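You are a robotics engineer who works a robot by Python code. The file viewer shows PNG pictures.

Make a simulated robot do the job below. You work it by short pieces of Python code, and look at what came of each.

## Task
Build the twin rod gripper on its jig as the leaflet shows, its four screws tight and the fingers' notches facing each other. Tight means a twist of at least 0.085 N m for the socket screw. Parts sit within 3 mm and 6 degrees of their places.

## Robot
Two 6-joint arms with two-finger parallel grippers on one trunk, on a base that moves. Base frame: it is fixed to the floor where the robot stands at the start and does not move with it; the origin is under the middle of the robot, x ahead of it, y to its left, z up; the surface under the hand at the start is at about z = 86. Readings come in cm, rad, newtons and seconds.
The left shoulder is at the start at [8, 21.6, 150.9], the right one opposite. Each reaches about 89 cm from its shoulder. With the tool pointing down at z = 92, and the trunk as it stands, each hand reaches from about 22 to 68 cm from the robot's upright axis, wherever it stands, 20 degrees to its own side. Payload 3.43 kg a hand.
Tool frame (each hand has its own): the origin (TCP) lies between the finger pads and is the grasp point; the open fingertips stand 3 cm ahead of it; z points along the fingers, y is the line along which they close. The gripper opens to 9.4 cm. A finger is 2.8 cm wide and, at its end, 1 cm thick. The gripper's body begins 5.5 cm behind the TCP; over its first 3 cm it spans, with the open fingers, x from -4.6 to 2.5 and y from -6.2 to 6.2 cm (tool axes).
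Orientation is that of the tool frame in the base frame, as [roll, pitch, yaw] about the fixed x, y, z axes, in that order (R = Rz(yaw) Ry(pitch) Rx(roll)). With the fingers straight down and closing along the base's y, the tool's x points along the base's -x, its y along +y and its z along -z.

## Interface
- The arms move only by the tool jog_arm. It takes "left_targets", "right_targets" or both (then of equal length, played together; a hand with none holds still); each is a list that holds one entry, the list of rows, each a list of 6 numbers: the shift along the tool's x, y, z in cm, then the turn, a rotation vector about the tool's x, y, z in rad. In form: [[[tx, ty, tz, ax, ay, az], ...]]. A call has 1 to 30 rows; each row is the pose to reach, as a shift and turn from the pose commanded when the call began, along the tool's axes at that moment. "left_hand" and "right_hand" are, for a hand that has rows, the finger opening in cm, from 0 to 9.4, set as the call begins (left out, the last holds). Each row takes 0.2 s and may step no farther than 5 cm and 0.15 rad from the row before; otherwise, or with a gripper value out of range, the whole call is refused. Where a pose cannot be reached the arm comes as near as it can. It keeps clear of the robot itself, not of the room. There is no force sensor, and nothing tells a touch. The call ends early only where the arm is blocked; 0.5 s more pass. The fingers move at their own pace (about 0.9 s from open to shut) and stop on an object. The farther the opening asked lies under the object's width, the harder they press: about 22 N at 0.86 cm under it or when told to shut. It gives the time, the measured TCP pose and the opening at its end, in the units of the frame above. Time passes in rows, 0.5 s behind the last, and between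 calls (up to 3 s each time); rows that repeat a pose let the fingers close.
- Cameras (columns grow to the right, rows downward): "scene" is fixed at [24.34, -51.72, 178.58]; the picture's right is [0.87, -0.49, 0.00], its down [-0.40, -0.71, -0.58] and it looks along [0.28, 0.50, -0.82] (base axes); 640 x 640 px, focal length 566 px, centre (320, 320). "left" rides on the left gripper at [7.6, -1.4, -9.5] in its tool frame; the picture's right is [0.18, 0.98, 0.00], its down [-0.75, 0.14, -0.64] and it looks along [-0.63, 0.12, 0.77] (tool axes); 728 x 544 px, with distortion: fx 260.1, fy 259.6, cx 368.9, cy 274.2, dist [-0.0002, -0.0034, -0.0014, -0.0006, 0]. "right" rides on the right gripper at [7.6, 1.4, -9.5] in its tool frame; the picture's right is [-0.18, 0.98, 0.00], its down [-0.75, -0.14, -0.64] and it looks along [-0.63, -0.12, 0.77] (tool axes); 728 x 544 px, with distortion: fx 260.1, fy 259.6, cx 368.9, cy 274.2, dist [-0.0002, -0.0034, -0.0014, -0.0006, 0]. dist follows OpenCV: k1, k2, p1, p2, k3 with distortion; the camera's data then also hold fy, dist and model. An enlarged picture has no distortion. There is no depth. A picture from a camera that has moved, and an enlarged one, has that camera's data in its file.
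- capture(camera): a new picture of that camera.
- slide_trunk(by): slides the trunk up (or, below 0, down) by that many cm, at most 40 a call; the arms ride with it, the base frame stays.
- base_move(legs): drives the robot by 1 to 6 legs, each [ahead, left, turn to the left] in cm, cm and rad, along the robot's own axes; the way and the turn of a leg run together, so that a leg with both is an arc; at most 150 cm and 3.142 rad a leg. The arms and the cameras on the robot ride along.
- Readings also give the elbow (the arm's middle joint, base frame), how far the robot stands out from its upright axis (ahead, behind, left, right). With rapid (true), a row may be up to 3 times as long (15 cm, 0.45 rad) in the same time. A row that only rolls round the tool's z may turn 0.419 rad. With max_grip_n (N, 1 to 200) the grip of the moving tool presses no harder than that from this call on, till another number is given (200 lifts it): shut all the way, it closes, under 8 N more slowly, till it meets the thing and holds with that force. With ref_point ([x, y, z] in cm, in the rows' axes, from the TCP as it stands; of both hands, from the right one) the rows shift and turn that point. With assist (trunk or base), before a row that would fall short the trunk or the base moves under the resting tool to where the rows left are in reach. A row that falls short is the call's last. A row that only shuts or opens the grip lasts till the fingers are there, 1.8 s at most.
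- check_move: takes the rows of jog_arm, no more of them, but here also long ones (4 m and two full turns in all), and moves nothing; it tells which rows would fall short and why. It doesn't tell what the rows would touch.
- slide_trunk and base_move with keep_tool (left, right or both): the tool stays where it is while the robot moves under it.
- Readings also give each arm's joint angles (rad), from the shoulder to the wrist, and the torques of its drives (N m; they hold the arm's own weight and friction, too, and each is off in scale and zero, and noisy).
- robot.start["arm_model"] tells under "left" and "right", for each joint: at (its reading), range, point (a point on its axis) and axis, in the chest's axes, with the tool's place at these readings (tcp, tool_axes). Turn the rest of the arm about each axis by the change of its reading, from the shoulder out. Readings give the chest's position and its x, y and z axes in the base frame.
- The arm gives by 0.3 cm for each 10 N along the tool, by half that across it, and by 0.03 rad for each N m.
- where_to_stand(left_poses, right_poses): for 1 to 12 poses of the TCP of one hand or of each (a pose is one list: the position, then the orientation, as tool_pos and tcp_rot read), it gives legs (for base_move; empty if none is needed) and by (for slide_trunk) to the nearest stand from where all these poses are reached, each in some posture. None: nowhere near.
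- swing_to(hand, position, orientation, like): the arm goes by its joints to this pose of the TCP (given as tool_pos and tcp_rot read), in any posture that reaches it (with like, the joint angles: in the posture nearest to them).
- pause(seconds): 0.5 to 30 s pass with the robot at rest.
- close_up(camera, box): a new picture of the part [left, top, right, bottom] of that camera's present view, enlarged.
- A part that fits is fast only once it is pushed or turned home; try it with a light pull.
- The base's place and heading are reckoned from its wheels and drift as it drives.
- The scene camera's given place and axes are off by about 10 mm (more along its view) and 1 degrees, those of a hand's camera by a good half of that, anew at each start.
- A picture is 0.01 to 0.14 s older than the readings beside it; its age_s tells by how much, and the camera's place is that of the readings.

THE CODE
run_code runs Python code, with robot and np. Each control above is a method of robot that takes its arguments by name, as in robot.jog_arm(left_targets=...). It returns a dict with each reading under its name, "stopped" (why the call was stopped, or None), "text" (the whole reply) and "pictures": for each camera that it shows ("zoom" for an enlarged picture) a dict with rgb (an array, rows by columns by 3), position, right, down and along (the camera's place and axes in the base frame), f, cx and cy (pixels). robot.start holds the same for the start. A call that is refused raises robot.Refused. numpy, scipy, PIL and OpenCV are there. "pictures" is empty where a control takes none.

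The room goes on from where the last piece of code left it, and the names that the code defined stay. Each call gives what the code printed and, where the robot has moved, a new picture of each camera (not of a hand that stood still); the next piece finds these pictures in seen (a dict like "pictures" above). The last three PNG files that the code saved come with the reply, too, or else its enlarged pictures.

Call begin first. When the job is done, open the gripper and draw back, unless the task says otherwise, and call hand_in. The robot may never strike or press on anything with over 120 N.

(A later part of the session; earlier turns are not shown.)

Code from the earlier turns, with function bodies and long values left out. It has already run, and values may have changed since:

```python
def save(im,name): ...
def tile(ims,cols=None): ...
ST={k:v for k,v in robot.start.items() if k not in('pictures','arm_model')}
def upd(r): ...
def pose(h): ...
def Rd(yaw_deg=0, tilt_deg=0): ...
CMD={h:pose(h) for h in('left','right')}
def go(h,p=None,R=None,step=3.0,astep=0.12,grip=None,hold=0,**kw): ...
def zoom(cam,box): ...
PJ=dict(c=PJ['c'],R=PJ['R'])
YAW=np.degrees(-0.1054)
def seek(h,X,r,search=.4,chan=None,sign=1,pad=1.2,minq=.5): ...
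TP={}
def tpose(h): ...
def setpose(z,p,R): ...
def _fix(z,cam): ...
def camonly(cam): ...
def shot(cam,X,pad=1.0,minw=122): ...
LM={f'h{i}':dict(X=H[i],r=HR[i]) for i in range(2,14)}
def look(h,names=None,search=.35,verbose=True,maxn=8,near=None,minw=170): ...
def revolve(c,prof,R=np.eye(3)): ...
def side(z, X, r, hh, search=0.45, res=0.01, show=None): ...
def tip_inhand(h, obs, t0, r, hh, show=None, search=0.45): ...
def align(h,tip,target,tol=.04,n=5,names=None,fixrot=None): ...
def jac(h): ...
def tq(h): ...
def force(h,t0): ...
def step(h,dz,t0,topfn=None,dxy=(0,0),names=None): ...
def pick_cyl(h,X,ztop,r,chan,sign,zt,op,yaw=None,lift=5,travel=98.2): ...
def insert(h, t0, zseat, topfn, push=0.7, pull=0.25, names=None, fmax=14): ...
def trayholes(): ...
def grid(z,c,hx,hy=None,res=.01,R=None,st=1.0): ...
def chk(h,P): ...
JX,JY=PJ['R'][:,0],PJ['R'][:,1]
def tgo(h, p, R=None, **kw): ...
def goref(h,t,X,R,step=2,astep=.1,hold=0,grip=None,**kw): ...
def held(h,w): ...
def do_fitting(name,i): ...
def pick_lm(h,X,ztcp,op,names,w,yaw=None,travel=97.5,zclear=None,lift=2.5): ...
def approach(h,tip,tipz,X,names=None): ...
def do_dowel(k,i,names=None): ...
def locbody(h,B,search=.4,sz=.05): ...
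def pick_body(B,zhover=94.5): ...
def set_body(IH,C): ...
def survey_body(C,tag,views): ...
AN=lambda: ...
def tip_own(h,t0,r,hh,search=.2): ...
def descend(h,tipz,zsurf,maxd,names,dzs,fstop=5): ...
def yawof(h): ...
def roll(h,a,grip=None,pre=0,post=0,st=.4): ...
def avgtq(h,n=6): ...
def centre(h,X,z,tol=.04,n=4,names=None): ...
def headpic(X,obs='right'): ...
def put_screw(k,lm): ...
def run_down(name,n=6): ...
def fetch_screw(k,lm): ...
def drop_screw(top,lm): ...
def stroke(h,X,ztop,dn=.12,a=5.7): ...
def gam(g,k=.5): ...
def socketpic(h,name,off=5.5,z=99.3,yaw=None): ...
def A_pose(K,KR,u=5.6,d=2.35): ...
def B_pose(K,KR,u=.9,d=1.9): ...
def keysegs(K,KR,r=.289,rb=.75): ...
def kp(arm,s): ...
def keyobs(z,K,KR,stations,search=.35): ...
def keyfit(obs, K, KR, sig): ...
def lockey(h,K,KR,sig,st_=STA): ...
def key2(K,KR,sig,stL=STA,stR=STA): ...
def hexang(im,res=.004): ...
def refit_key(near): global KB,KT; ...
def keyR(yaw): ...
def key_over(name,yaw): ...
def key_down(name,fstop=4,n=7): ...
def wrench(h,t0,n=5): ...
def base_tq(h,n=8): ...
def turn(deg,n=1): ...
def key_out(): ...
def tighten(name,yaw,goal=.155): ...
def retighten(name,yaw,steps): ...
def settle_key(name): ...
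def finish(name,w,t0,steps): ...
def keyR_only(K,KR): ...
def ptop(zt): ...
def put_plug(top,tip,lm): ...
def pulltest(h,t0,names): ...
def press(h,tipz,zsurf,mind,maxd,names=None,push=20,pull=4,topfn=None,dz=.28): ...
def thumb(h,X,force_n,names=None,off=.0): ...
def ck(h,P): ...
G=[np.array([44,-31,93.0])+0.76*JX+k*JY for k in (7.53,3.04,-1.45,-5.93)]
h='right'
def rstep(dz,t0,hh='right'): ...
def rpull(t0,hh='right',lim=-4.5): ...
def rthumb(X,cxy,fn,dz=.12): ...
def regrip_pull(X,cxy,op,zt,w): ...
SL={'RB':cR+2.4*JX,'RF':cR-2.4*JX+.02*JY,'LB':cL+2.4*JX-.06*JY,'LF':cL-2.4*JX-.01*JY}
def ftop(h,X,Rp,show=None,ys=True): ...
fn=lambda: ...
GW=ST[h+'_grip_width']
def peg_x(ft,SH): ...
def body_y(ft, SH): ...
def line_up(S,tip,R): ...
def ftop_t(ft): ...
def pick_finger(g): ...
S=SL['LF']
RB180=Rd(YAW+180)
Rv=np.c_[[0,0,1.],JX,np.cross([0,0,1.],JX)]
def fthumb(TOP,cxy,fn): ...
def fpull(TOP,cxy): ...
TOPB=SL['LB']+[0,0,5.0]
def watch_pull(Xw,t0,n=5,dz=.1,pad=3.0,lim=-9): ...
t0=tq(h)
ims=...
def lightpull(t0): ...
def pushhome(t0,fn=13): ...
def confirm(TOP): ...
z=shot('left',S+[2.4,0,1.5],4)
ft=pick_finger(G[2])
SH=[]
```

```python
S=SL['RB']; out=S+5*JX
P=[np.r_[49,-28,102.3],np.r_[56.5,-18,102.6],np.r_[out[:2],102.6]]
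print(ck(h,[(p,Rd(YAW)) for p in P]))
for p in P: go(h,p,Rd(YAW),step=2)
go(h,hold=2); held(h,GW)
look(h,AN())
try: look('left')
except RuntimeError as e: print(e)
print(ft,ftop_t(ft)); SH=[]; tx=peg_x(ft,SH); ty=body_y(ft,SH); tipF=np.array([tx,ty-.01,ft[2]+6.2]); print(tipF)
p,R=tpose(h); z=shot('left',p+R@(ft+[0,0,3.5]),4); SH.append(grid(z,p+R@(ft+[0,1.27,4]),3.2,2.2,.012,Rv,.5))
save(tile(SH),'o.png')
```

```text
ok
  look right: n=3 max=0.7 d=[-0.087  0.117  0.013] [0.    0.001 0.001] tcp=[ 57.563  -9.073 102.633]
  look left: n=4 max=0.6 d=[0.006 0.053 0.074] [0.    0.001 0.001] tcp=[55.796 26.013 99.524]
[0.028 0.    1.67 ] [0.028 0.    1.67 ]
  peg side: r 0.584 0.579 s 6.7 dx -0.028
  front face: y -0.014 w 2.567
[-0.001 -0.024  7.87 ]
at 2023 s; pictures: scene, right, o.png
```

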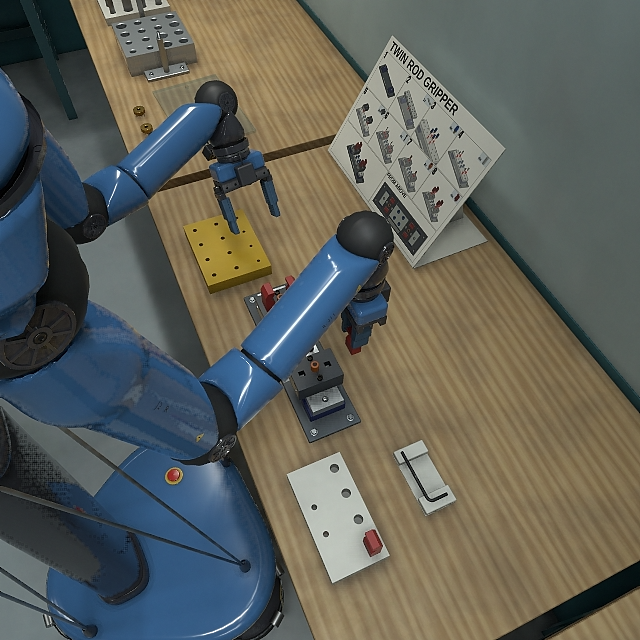

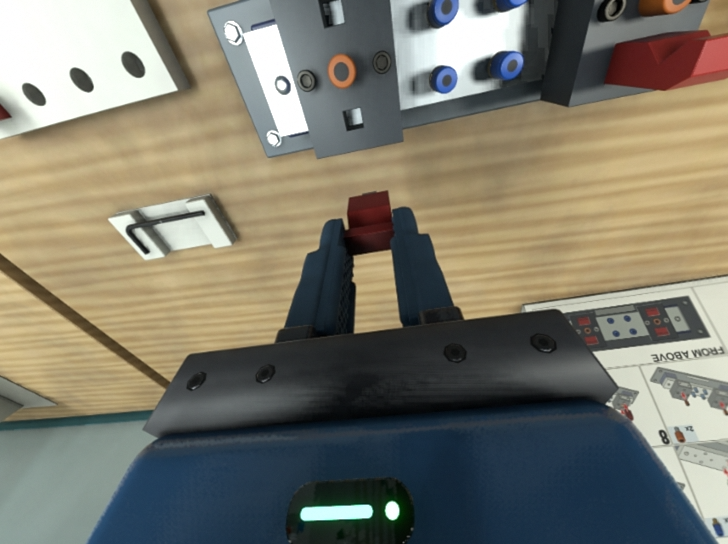

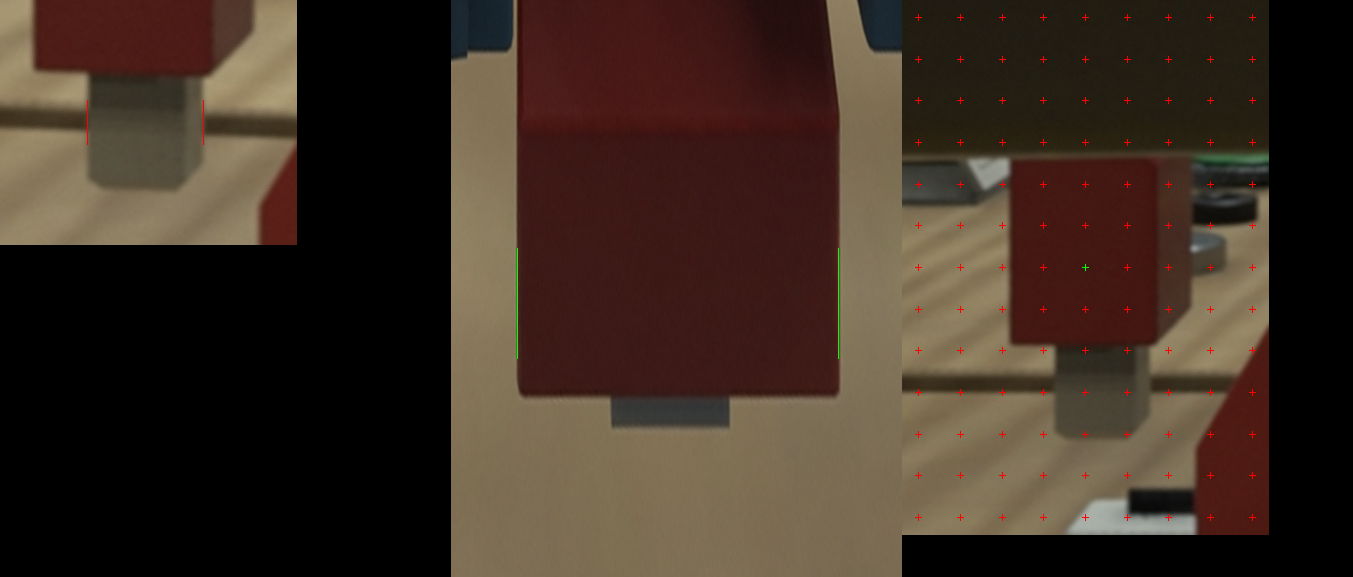

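```python
tipF[0]=.015
def put_finger(S,tipF,R):
    line_up(S,tipF,R); held(h,GW); t0=tq(h)
    for dz in(.2,.2,.2):
        p,_=step(h,-dz,t0,lambda:ftop_t(ft),names=AN())
        if force(h,t0)[2]>4: raise RuntimeError('touch at the mouth')
    for i in range(7):
        p,_=step(h,-.25,t0,lambda:ftop_t(ft),names=AN()); F=force(h,t0)[2]
        if F>5: break
    d=S[2]-(p[2]-tipF[2]); print('  depth',round(d,3))
    if d<1.05: raise RuntimeError('jam')
    step(h,-.035*(14-F),t0,names=AN()); F=force(h,t0)[2]
    go(h,CMD[h][0]+[0,0,.04*F],step=.3,hold=2); print('  F',force(h,t0))
    ok=lightpull(t0); pushhome(t0,9); return ok
ok=put_finger(S,tipF,Rd(YAW))
if ok: go(h,grip=3.4,hold=5); go(h,np.r_[CMD[h][0][:2],102.7],step=1,hold=1)
z=shot(h,S+[-1,0,2],4.5); save(z['rgb'],'o.png')
```

```text
align err [-0.026 -0.059] tip z 94.633 n 6
  rot err [ 0.09  0.28 -0.03]
   align err [-0.004 -0.049] tip z 94.237 n 6
   align err [ 0.031 -0.032] tip z 94.174 n 6
   align err [-0.047  0.008] tip z 94.135 n 6
   align err [-0.006 -0.03 ] tip z 94.21 n 6
   cmd z 101.86 true [ 52.783  -8.742 101.833] F [-0.   0.3 -0.9] top [ 0.028 -0.     1.67 ]
   cmd z 101.66 true [ 52.759  -8.704 101.705] F [ 1.9 -0.6  1.3] top [ 0.028 -0.     1.67 ]
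   cmd z 101.46 true [ 52.755  -8.682 101.428] F [ 2.8 -1.5  0.3] top [0.028 0.    1.67 ]
   cmd z 101.21 true [ 52.766  -8.756 101.212] F [ 1.6 -0.  -1.2] top [0.028 0.    1.67 ]
   cmd z 100.96 true [ 52.784  -8.714 100.977] F [-0.   0.3 -0.1] top [0.028 0.    1.67 ]
   cmd z 100.71 true [ 52.83   -8.7   100.755] F [-0.   0.1 -0.2] top [ 0.028 -0.     1.67 ]
   cmd z 100.46 true [ 52.781  -8.727 100.621] F [0.6 1.4 3.9] top [ 0.03 -0.    1.67]
   cmd z 100.21 true [ 52.779  -8.727 100.623] F [0.2 1.1 8. ] top [0.029 0.    1.67 ]
  depth 1.228
   cmd z 100.00 true [ 52.759  -8.719 100.623] F [ 1.7 -1.7 12.6]
  F [-0.821 -1.197  5.576]
    pull +0.07 rise -0.002 F 4.5
    pull +0.14 rise -0.003 F 2.1
    pull +0.21 rise -0.002 F 1.5
    pull +0.28 rise 0.014 F -1.8
    pull +0.35 rise 0.008 F -2.8
  -> FAST
  push F 9.1 z 100.628
at 2045 s; pictures: scene, right, o.png
```

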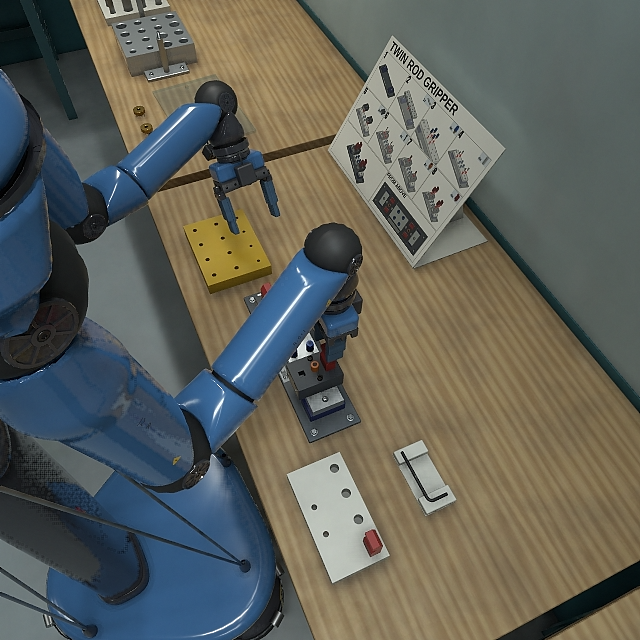

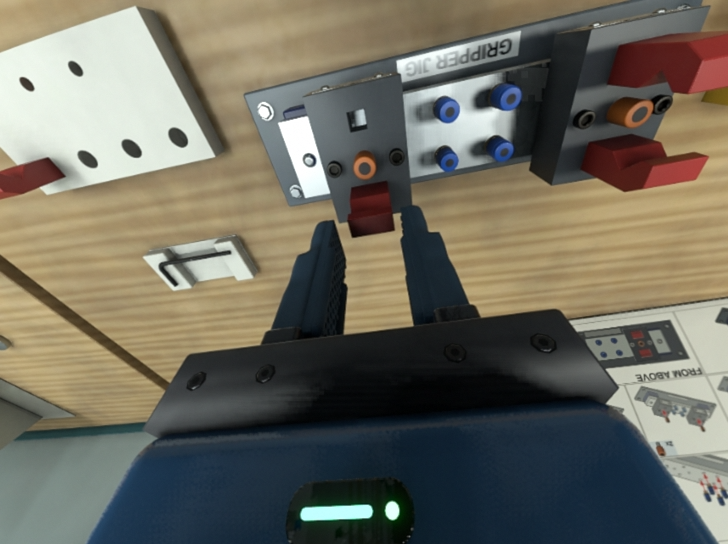

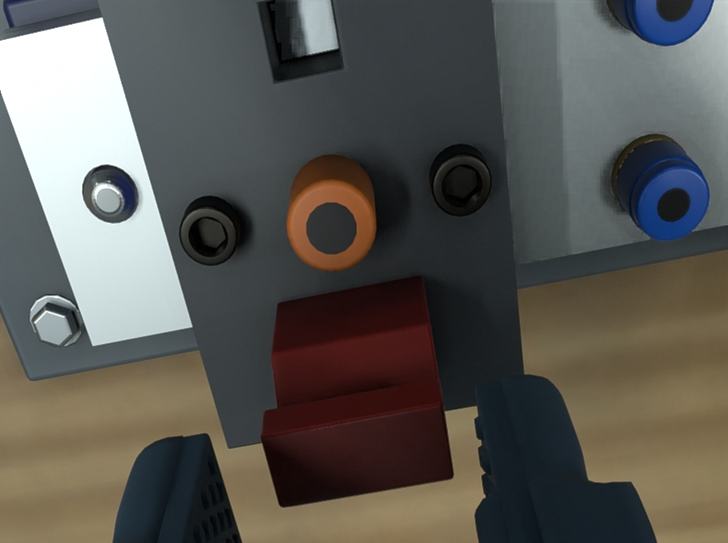

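```python
go('left',[49,26,99],step=2,hold=1)
go(h,[51.5,-18,102.3],step=2.5); go(h,[46,-33,100.5],step=2.5)
ft=pick_finger(G[3]); SH=[]; ty=body_y(ft,SH); save(SH[0],'o.png')
```

```text
{'C': array([ 44.197, -36.938,  92.998]), 'w': np.float64(2.5801633428087305), 'yaw': np.float64(-0.293352292132734)}
  F [-0.405  0.121 -0.779]
  pick err [ 0.001 -0.04 ]
  top in tool [-0.004  0.     1.632]
  F [ 0.307  0.404 -0.971]
  after lift [-0.004  0.     1.632]
  front face: y -0.017 w 2.538
at 2062 s; pictures: scene, right, left, o.png
```

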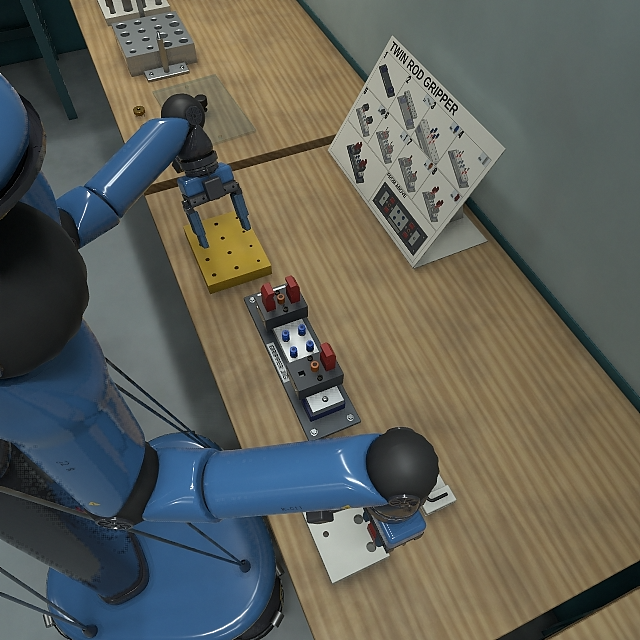

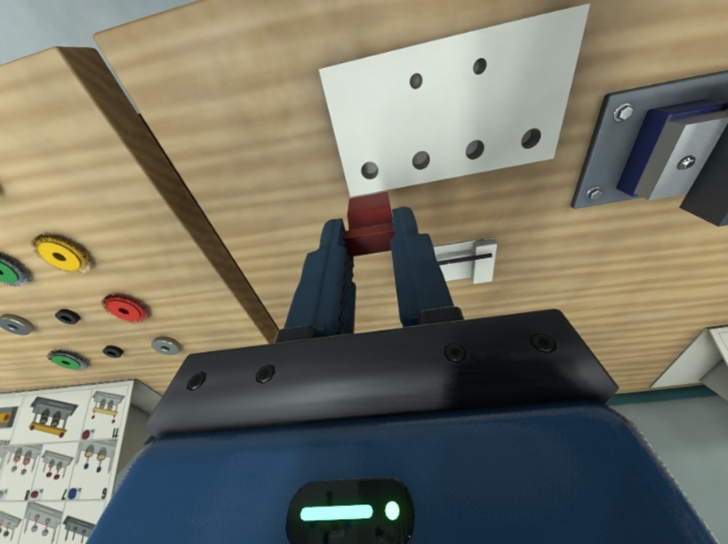

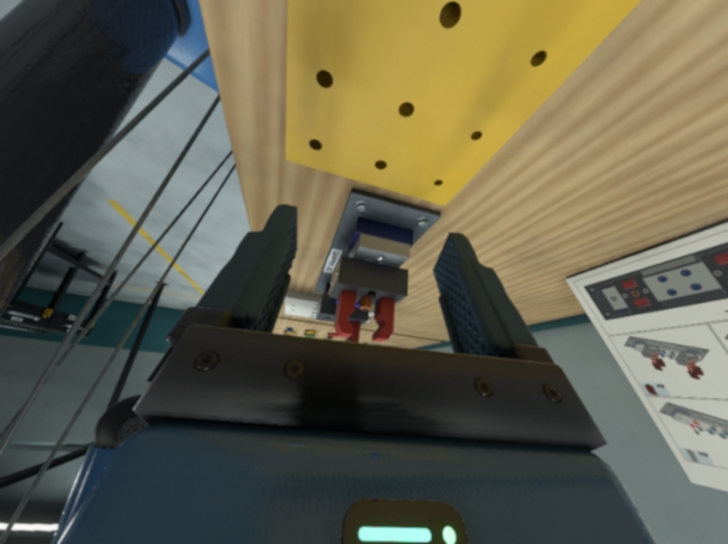

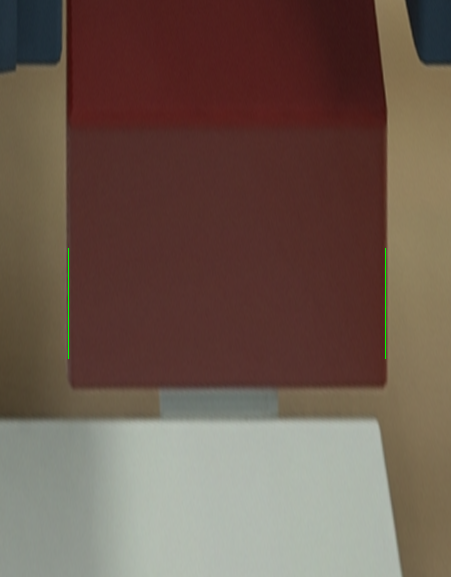

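```python
S=SL['RF']; out=S-3.6*JX
P=[np.r_[44.6,-20,102.0],np.r_[out[:2],102.3]]
print(ck(h,[(p,Rd(YAW)) for p in P]))
for p in P:
    go(h,p,Rd(YAW),step=1.6,hold=1); TP.pop(h,None); print(ftop_t(ft))
for a in(60,120,180):
    go(h,R=Rd(YAW+a),astep=.08,hold=1); TP.pop(h,None); print(a,ftop_t(ft),ST[h+'_grip_width'])
go(h,np.r_[out[:2],102.55],hold=2); held(h,GW)
look(h,AN())
try: look('left')
except RuntimeError as e: print(e)
print(ft,ftop_t(ft)); SH=[]; tx=peg_x(ft,SH); ty=body_y(ft,SH); tipF=np.array([tx,ty-.01,ft[2]+6.2]); print(tipF)
p,R=tpose(h); z=shot('left',p+R@(ft+[0,0,3.5]),4); SH.append(grid(z,p+R@(ft+[0,-1.27,4]),3.2,2.2,.012,Rv,.5))
save(tile(SH),'o.png')
```

```text
ok
[-0.006  0.     1.632]
[-0.005 -0.     1.632]
60 [-0.007  0.     1.632] 2.52
120 [-0.01   0.     1.632] 2.52
180 [-0.008 -0.     1.632] 2.52
  look right: n=6 max=1.4 d=[0.022 0.011 0.079] [ 0.001 -0.     0.002] tcp=[ 44.322  -7.619 102.539]
  look left: n=5 max=0.8 d=[-0.049 -0.057 -0.125] [-0.001  0.     0.002] tcp=[49.281 26.023 98.995]
[-0.004  0.     1.632] [-0.008  0.     1.632]
  peg side: r 0.521 0.511 s 10.9 dx 0.068
  front face: y -0.009 w 2.548
[ 0.064 -0.019  7.832]
at 2077 s; pictures: scene, right, o.png
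```

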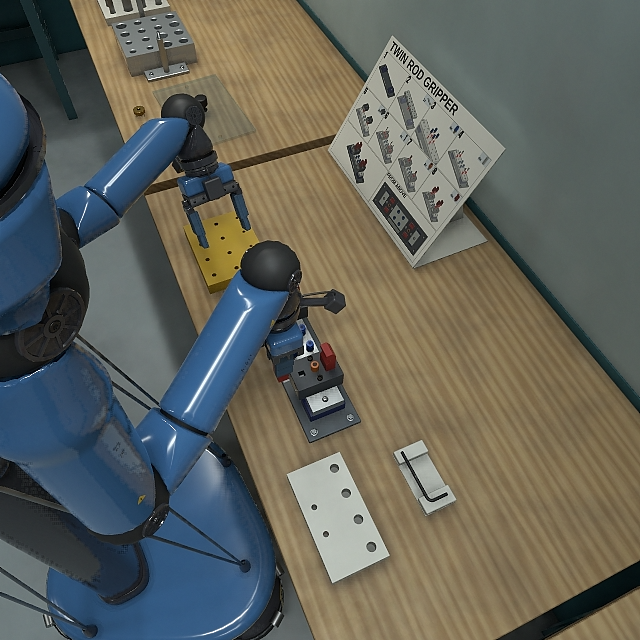

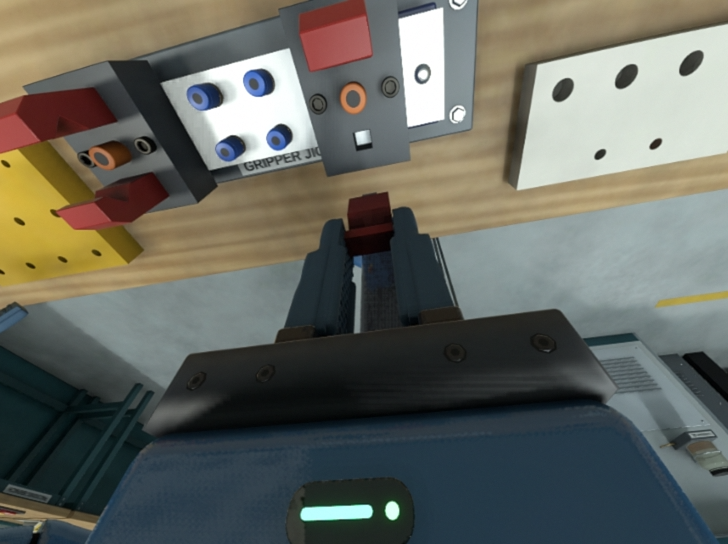

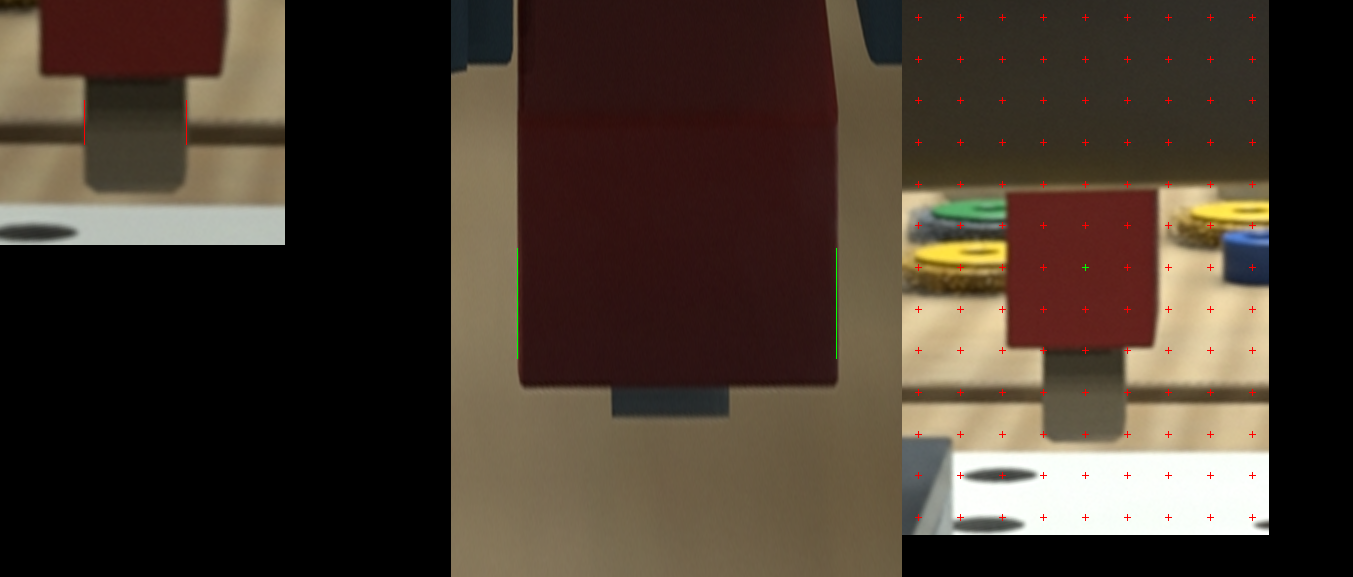

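```python
tipF[0]=.02
ok=put_finger(S,tipF,RB180)
if ok: go(h,grip=3.4,hold=5); go(h,np.r_[CMD[h][0][:2],102.7],step=1,hold=1)
z=shot(h,S+[1,0,2],4.5); save(z['rgb'],'o.png')
```

```text
align err [0.028 0.088] tip z 94.588 n 6
   align err [ 0.119 -0.003] tip z 94.622 n 6
   align err [ 0.012 -0.045] tip z 94.588 n 6
  rot err [0.15 0.41 0.2 ]
   align err [ 0.044 -0.083] tip z 94.255 n 6
   align err [-0.038  0.029] tip z 94.236 n 6
   align err [-0.011 -0.06 ] tip z 94.259 n 6
   align err [0.021 0.001] tip z 94.331 n 6
   cmd z 101.92 true [ 47.988  -8.23  101.872] F [-0.  -0.5 -0.4] top [-0.007  0.     1.632]
   cmd z 101.72 true [ 48.01   -8.232 101.707] F [ 0.   0.  -0.6] top [-0.008  0.     1.632]
   cmd z 101.52 true [ 48.001  -8.214 101.477] F [ 1.3 -1.3 -0.2] top [-0.007  0.     1.632]
   cmd z 101.27 true [ 47.983  -8.293 101.204] F [1.  0.1 0.8] top [-0.007  0.     1.632]
   cmd z 101.02 true [ 47.968  -8.244 100.963] F [ 1.5 -0.7  0.8] top [-0.008 -0.     1.632]
   cmd z 100.77 true [ 47.981  -8.294 100.844] F [1.3 0.9 1. ] top [-0.008 -0.     1.632]
   cmd z 100.52 true [ 47.969  -8.238 100.641] F [ 0.8 -0.3  2.4] top [-0.011 -0.     1.632]
   cmd z 100.27 true [ 47.97   -8.239 100.643] F [-0.2 -0.2  7.5] top [-0.011  0.     1.632]
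  depth 1.17
   cmd z 100.04 true [ 47.969  -8.239 100.644] F [-0.2  0.5 13.7]
  F [0.719 2.179 2.137]
    pull +0.07 rise -0.000 F 1.4
    pull +0.14 rise 0.001 F 1.4
    pull +0.21 rise 0.001 F -1.6
    pull +0.28 rise -0.000 F -2.5
  -> FAST
  push F 7.2 z 100.646
at 2099 s; pictures: scene, right, o.png
```

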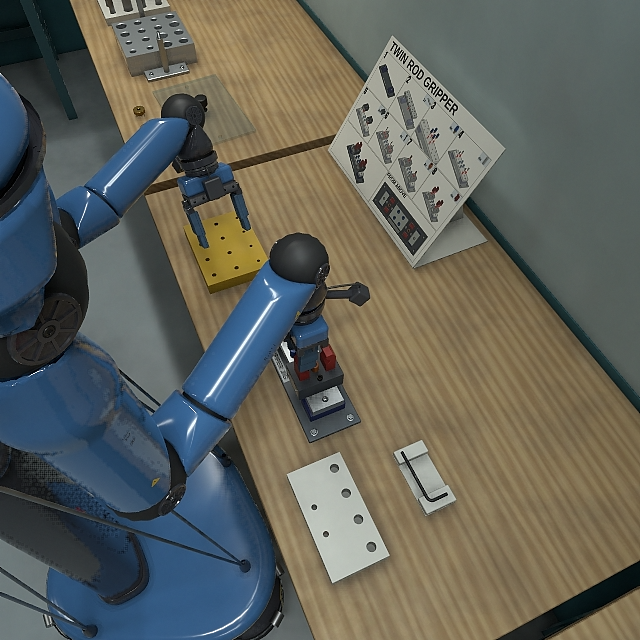

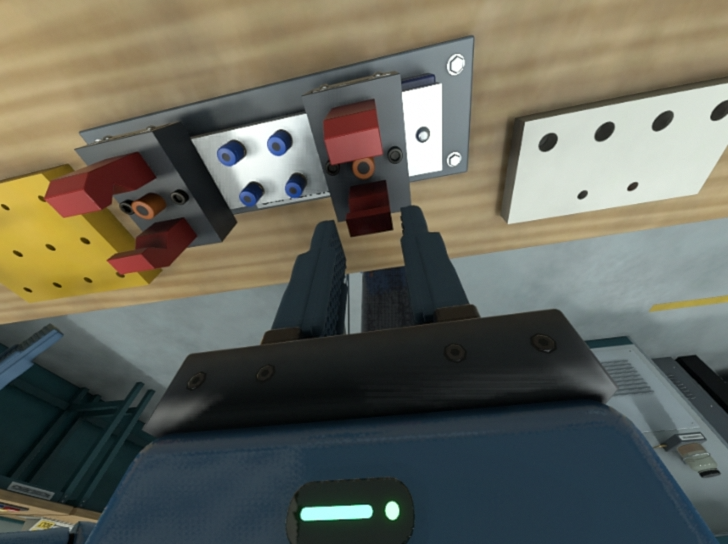

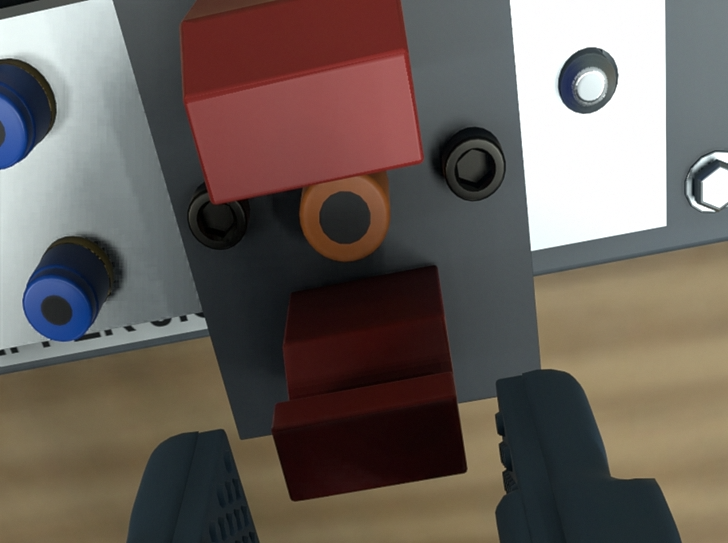

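```python
go(h,[44,-4,102.5],step=2); go(h,R=Rd(YAW+90),astep=.14); go(h,R=Rd(YAW),astep=.14,grip=9)
go(h,[46,-0.2,102.6],step=2,hold=2); look(h,AN())
z=shot(h,np.array([PJ[0][0] if isinstance(PJ,tuple) else 51.22,-0.695,94]) if False else np.array([[51.2,-0.7,94],[50,-12,92],[52.4,11,92]]),3.5)
za=zoom('scene',[225,265,385,445])
zl=shot('left',np.array([52,7.1,94]),6)
save(tile([z['rgb'],za['rgb'],zl['rgb'][::-1,::-1]],2),'o.png')
for k in('bpL','bpR','f10','f11','f12','f13'):
    try: print(k,np.round(seek(h,LM[k]['X'],LM[k]['r'],chan=LM[k]['chan'])['C']-LM[k]['X'],3))
    except RuntimeError: print(k,'hidden')
save(tile([z['rgb'],za['rgb'],zl['rgb'][::-1,::-1]],2),'o.png')
```

```text
look right: n=4 max=0.5 d=[0.02  0.106 0.019] [ 0.    -0.     0.001] tcp=[ 45.83    0.056 102.639]
bpL hidden
bpR hidden
f10 [ 0.007 -0.007  0.   ]
f11 [0.004 0.004 0.   ]
f12 [-0.008 -0.002  0.   ]
f13 [-0.004  0.008  0.   ]
at 2107 s; pictures: scene, right, fail.png, o.png
```

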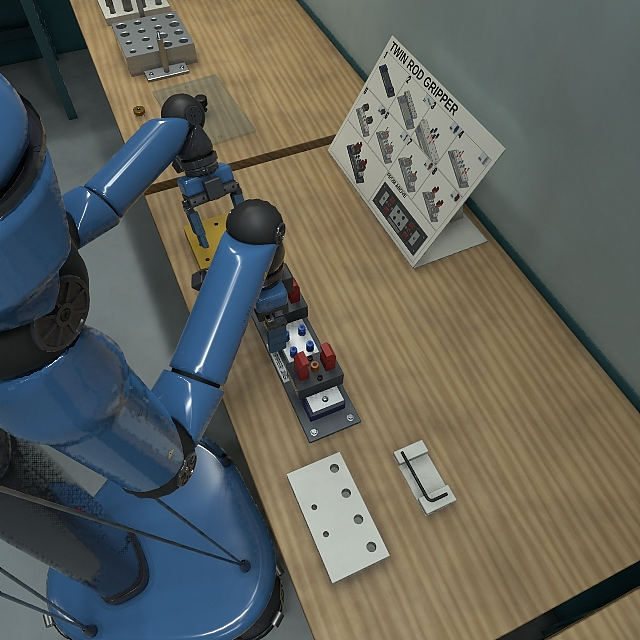

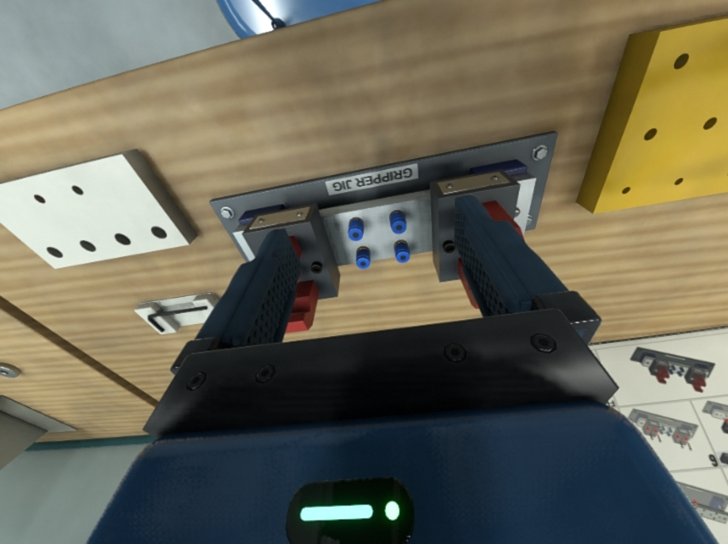

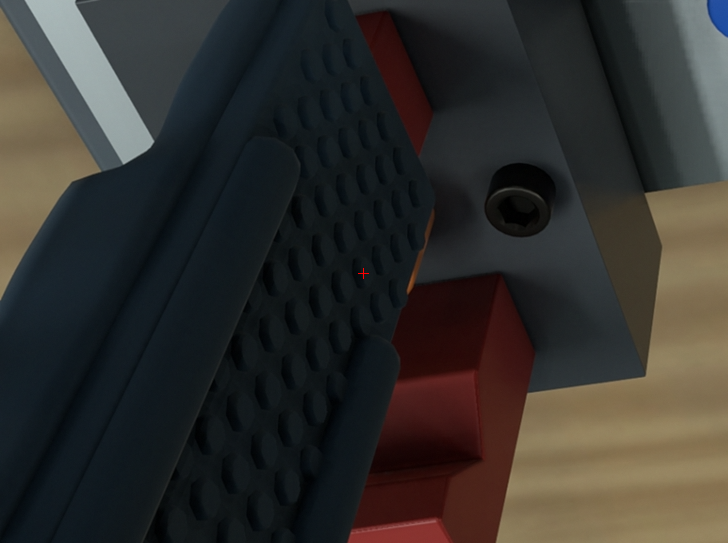

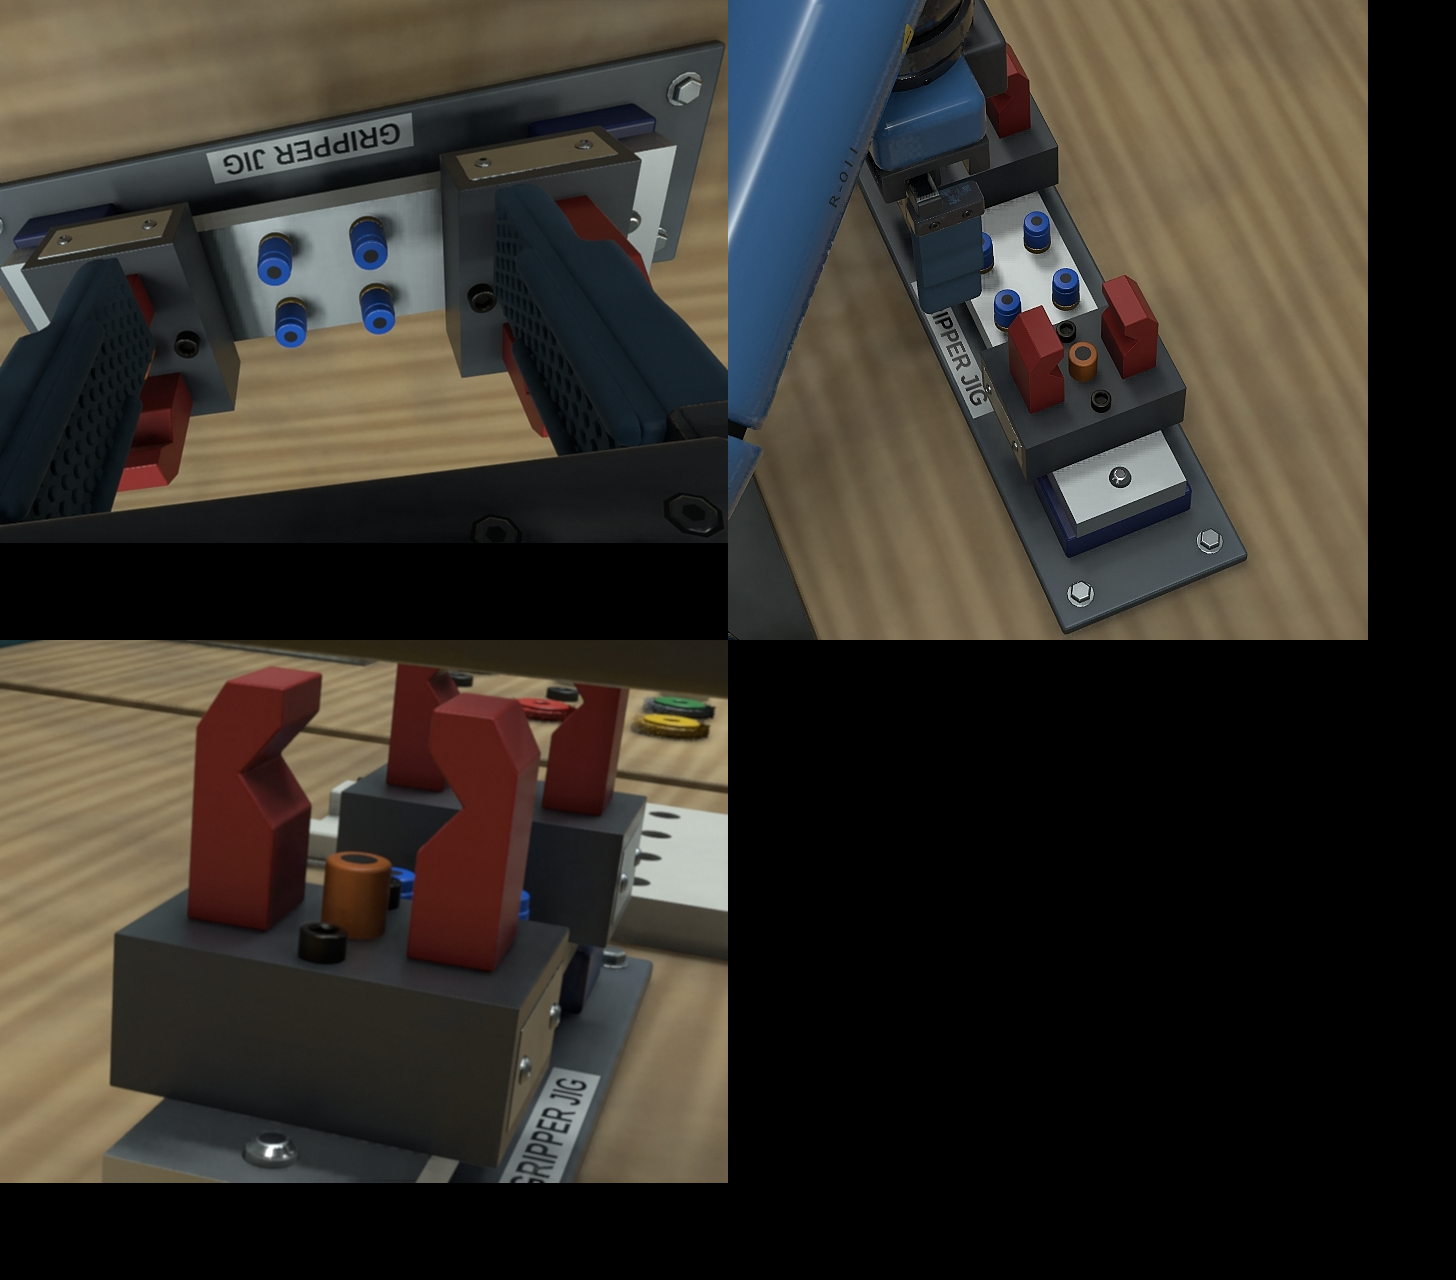

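```python
go(h,[43.5,-4,102.4],step=2); go(h,[44,-24,101.5],step=2.5,grip=9.4)
go('left',grip=9.4,hold=2)
r=upd(robot.base_move(legs=[[-11,0,0]])); print(r['stopped'],pose('right')[0],pose('left')[0],ST['right_grip_width'],ST['left_grip_width'])
za=zoom('scene',[215,265,395,445]); zb=zoom('scene',[280,420,470,610])
save(tile([za['rgb'],zb['rgb']]),'o.png')
```

```text
None [ 32.51 -23.9  101.63] [37.88 26.01 99.06] 9.36 9.37
at 2112 s; pictures: scene, right, left, o.png
```

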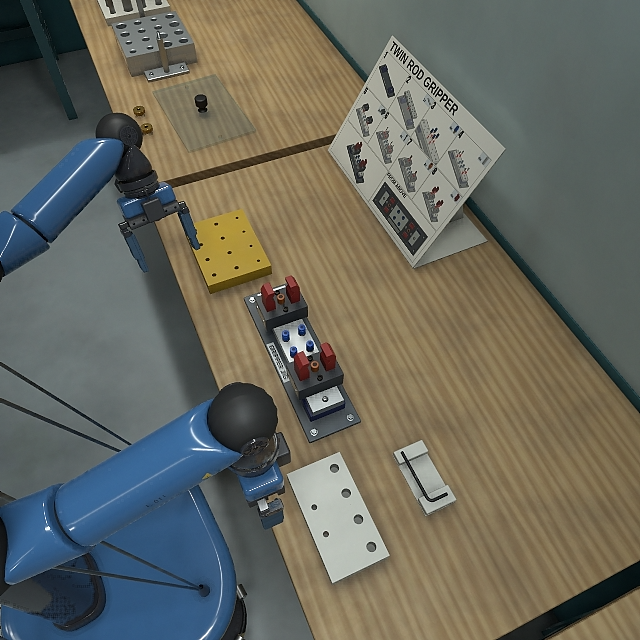

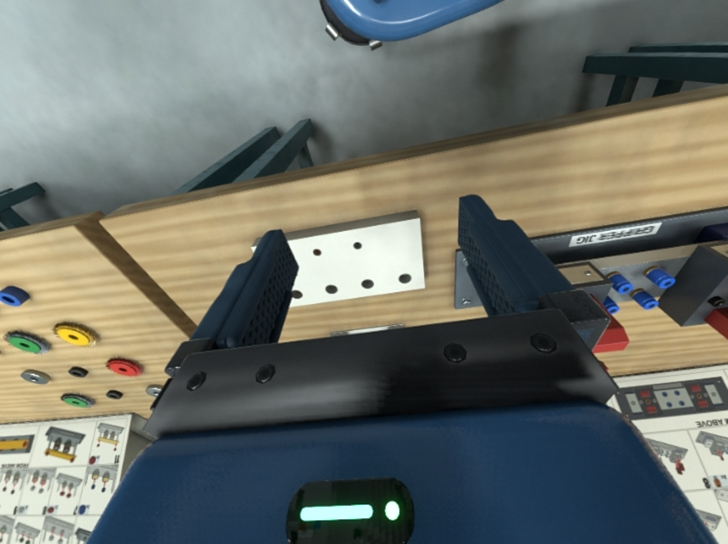

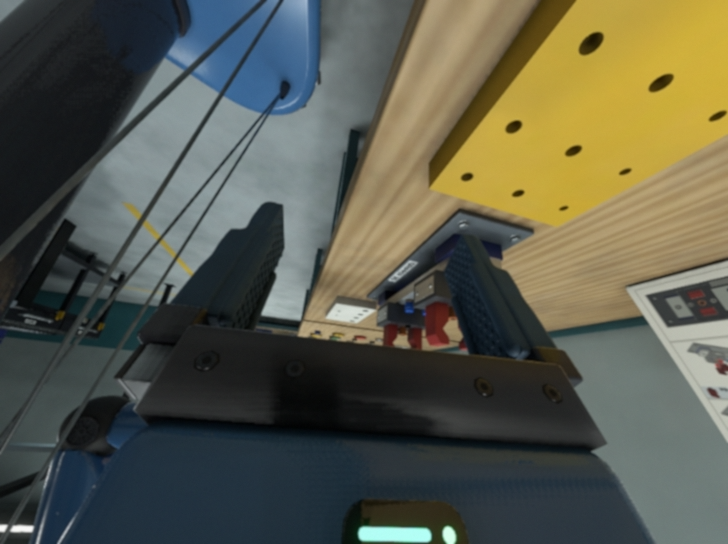

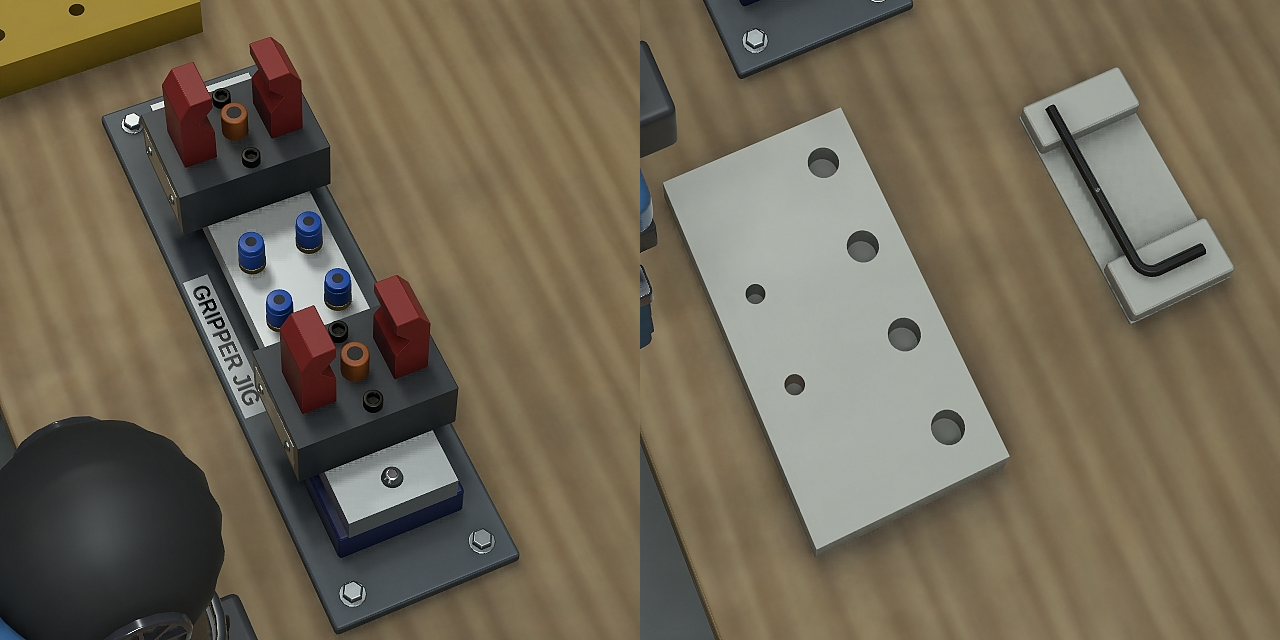

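Request:
hand_in()

```text
Handed in.
```

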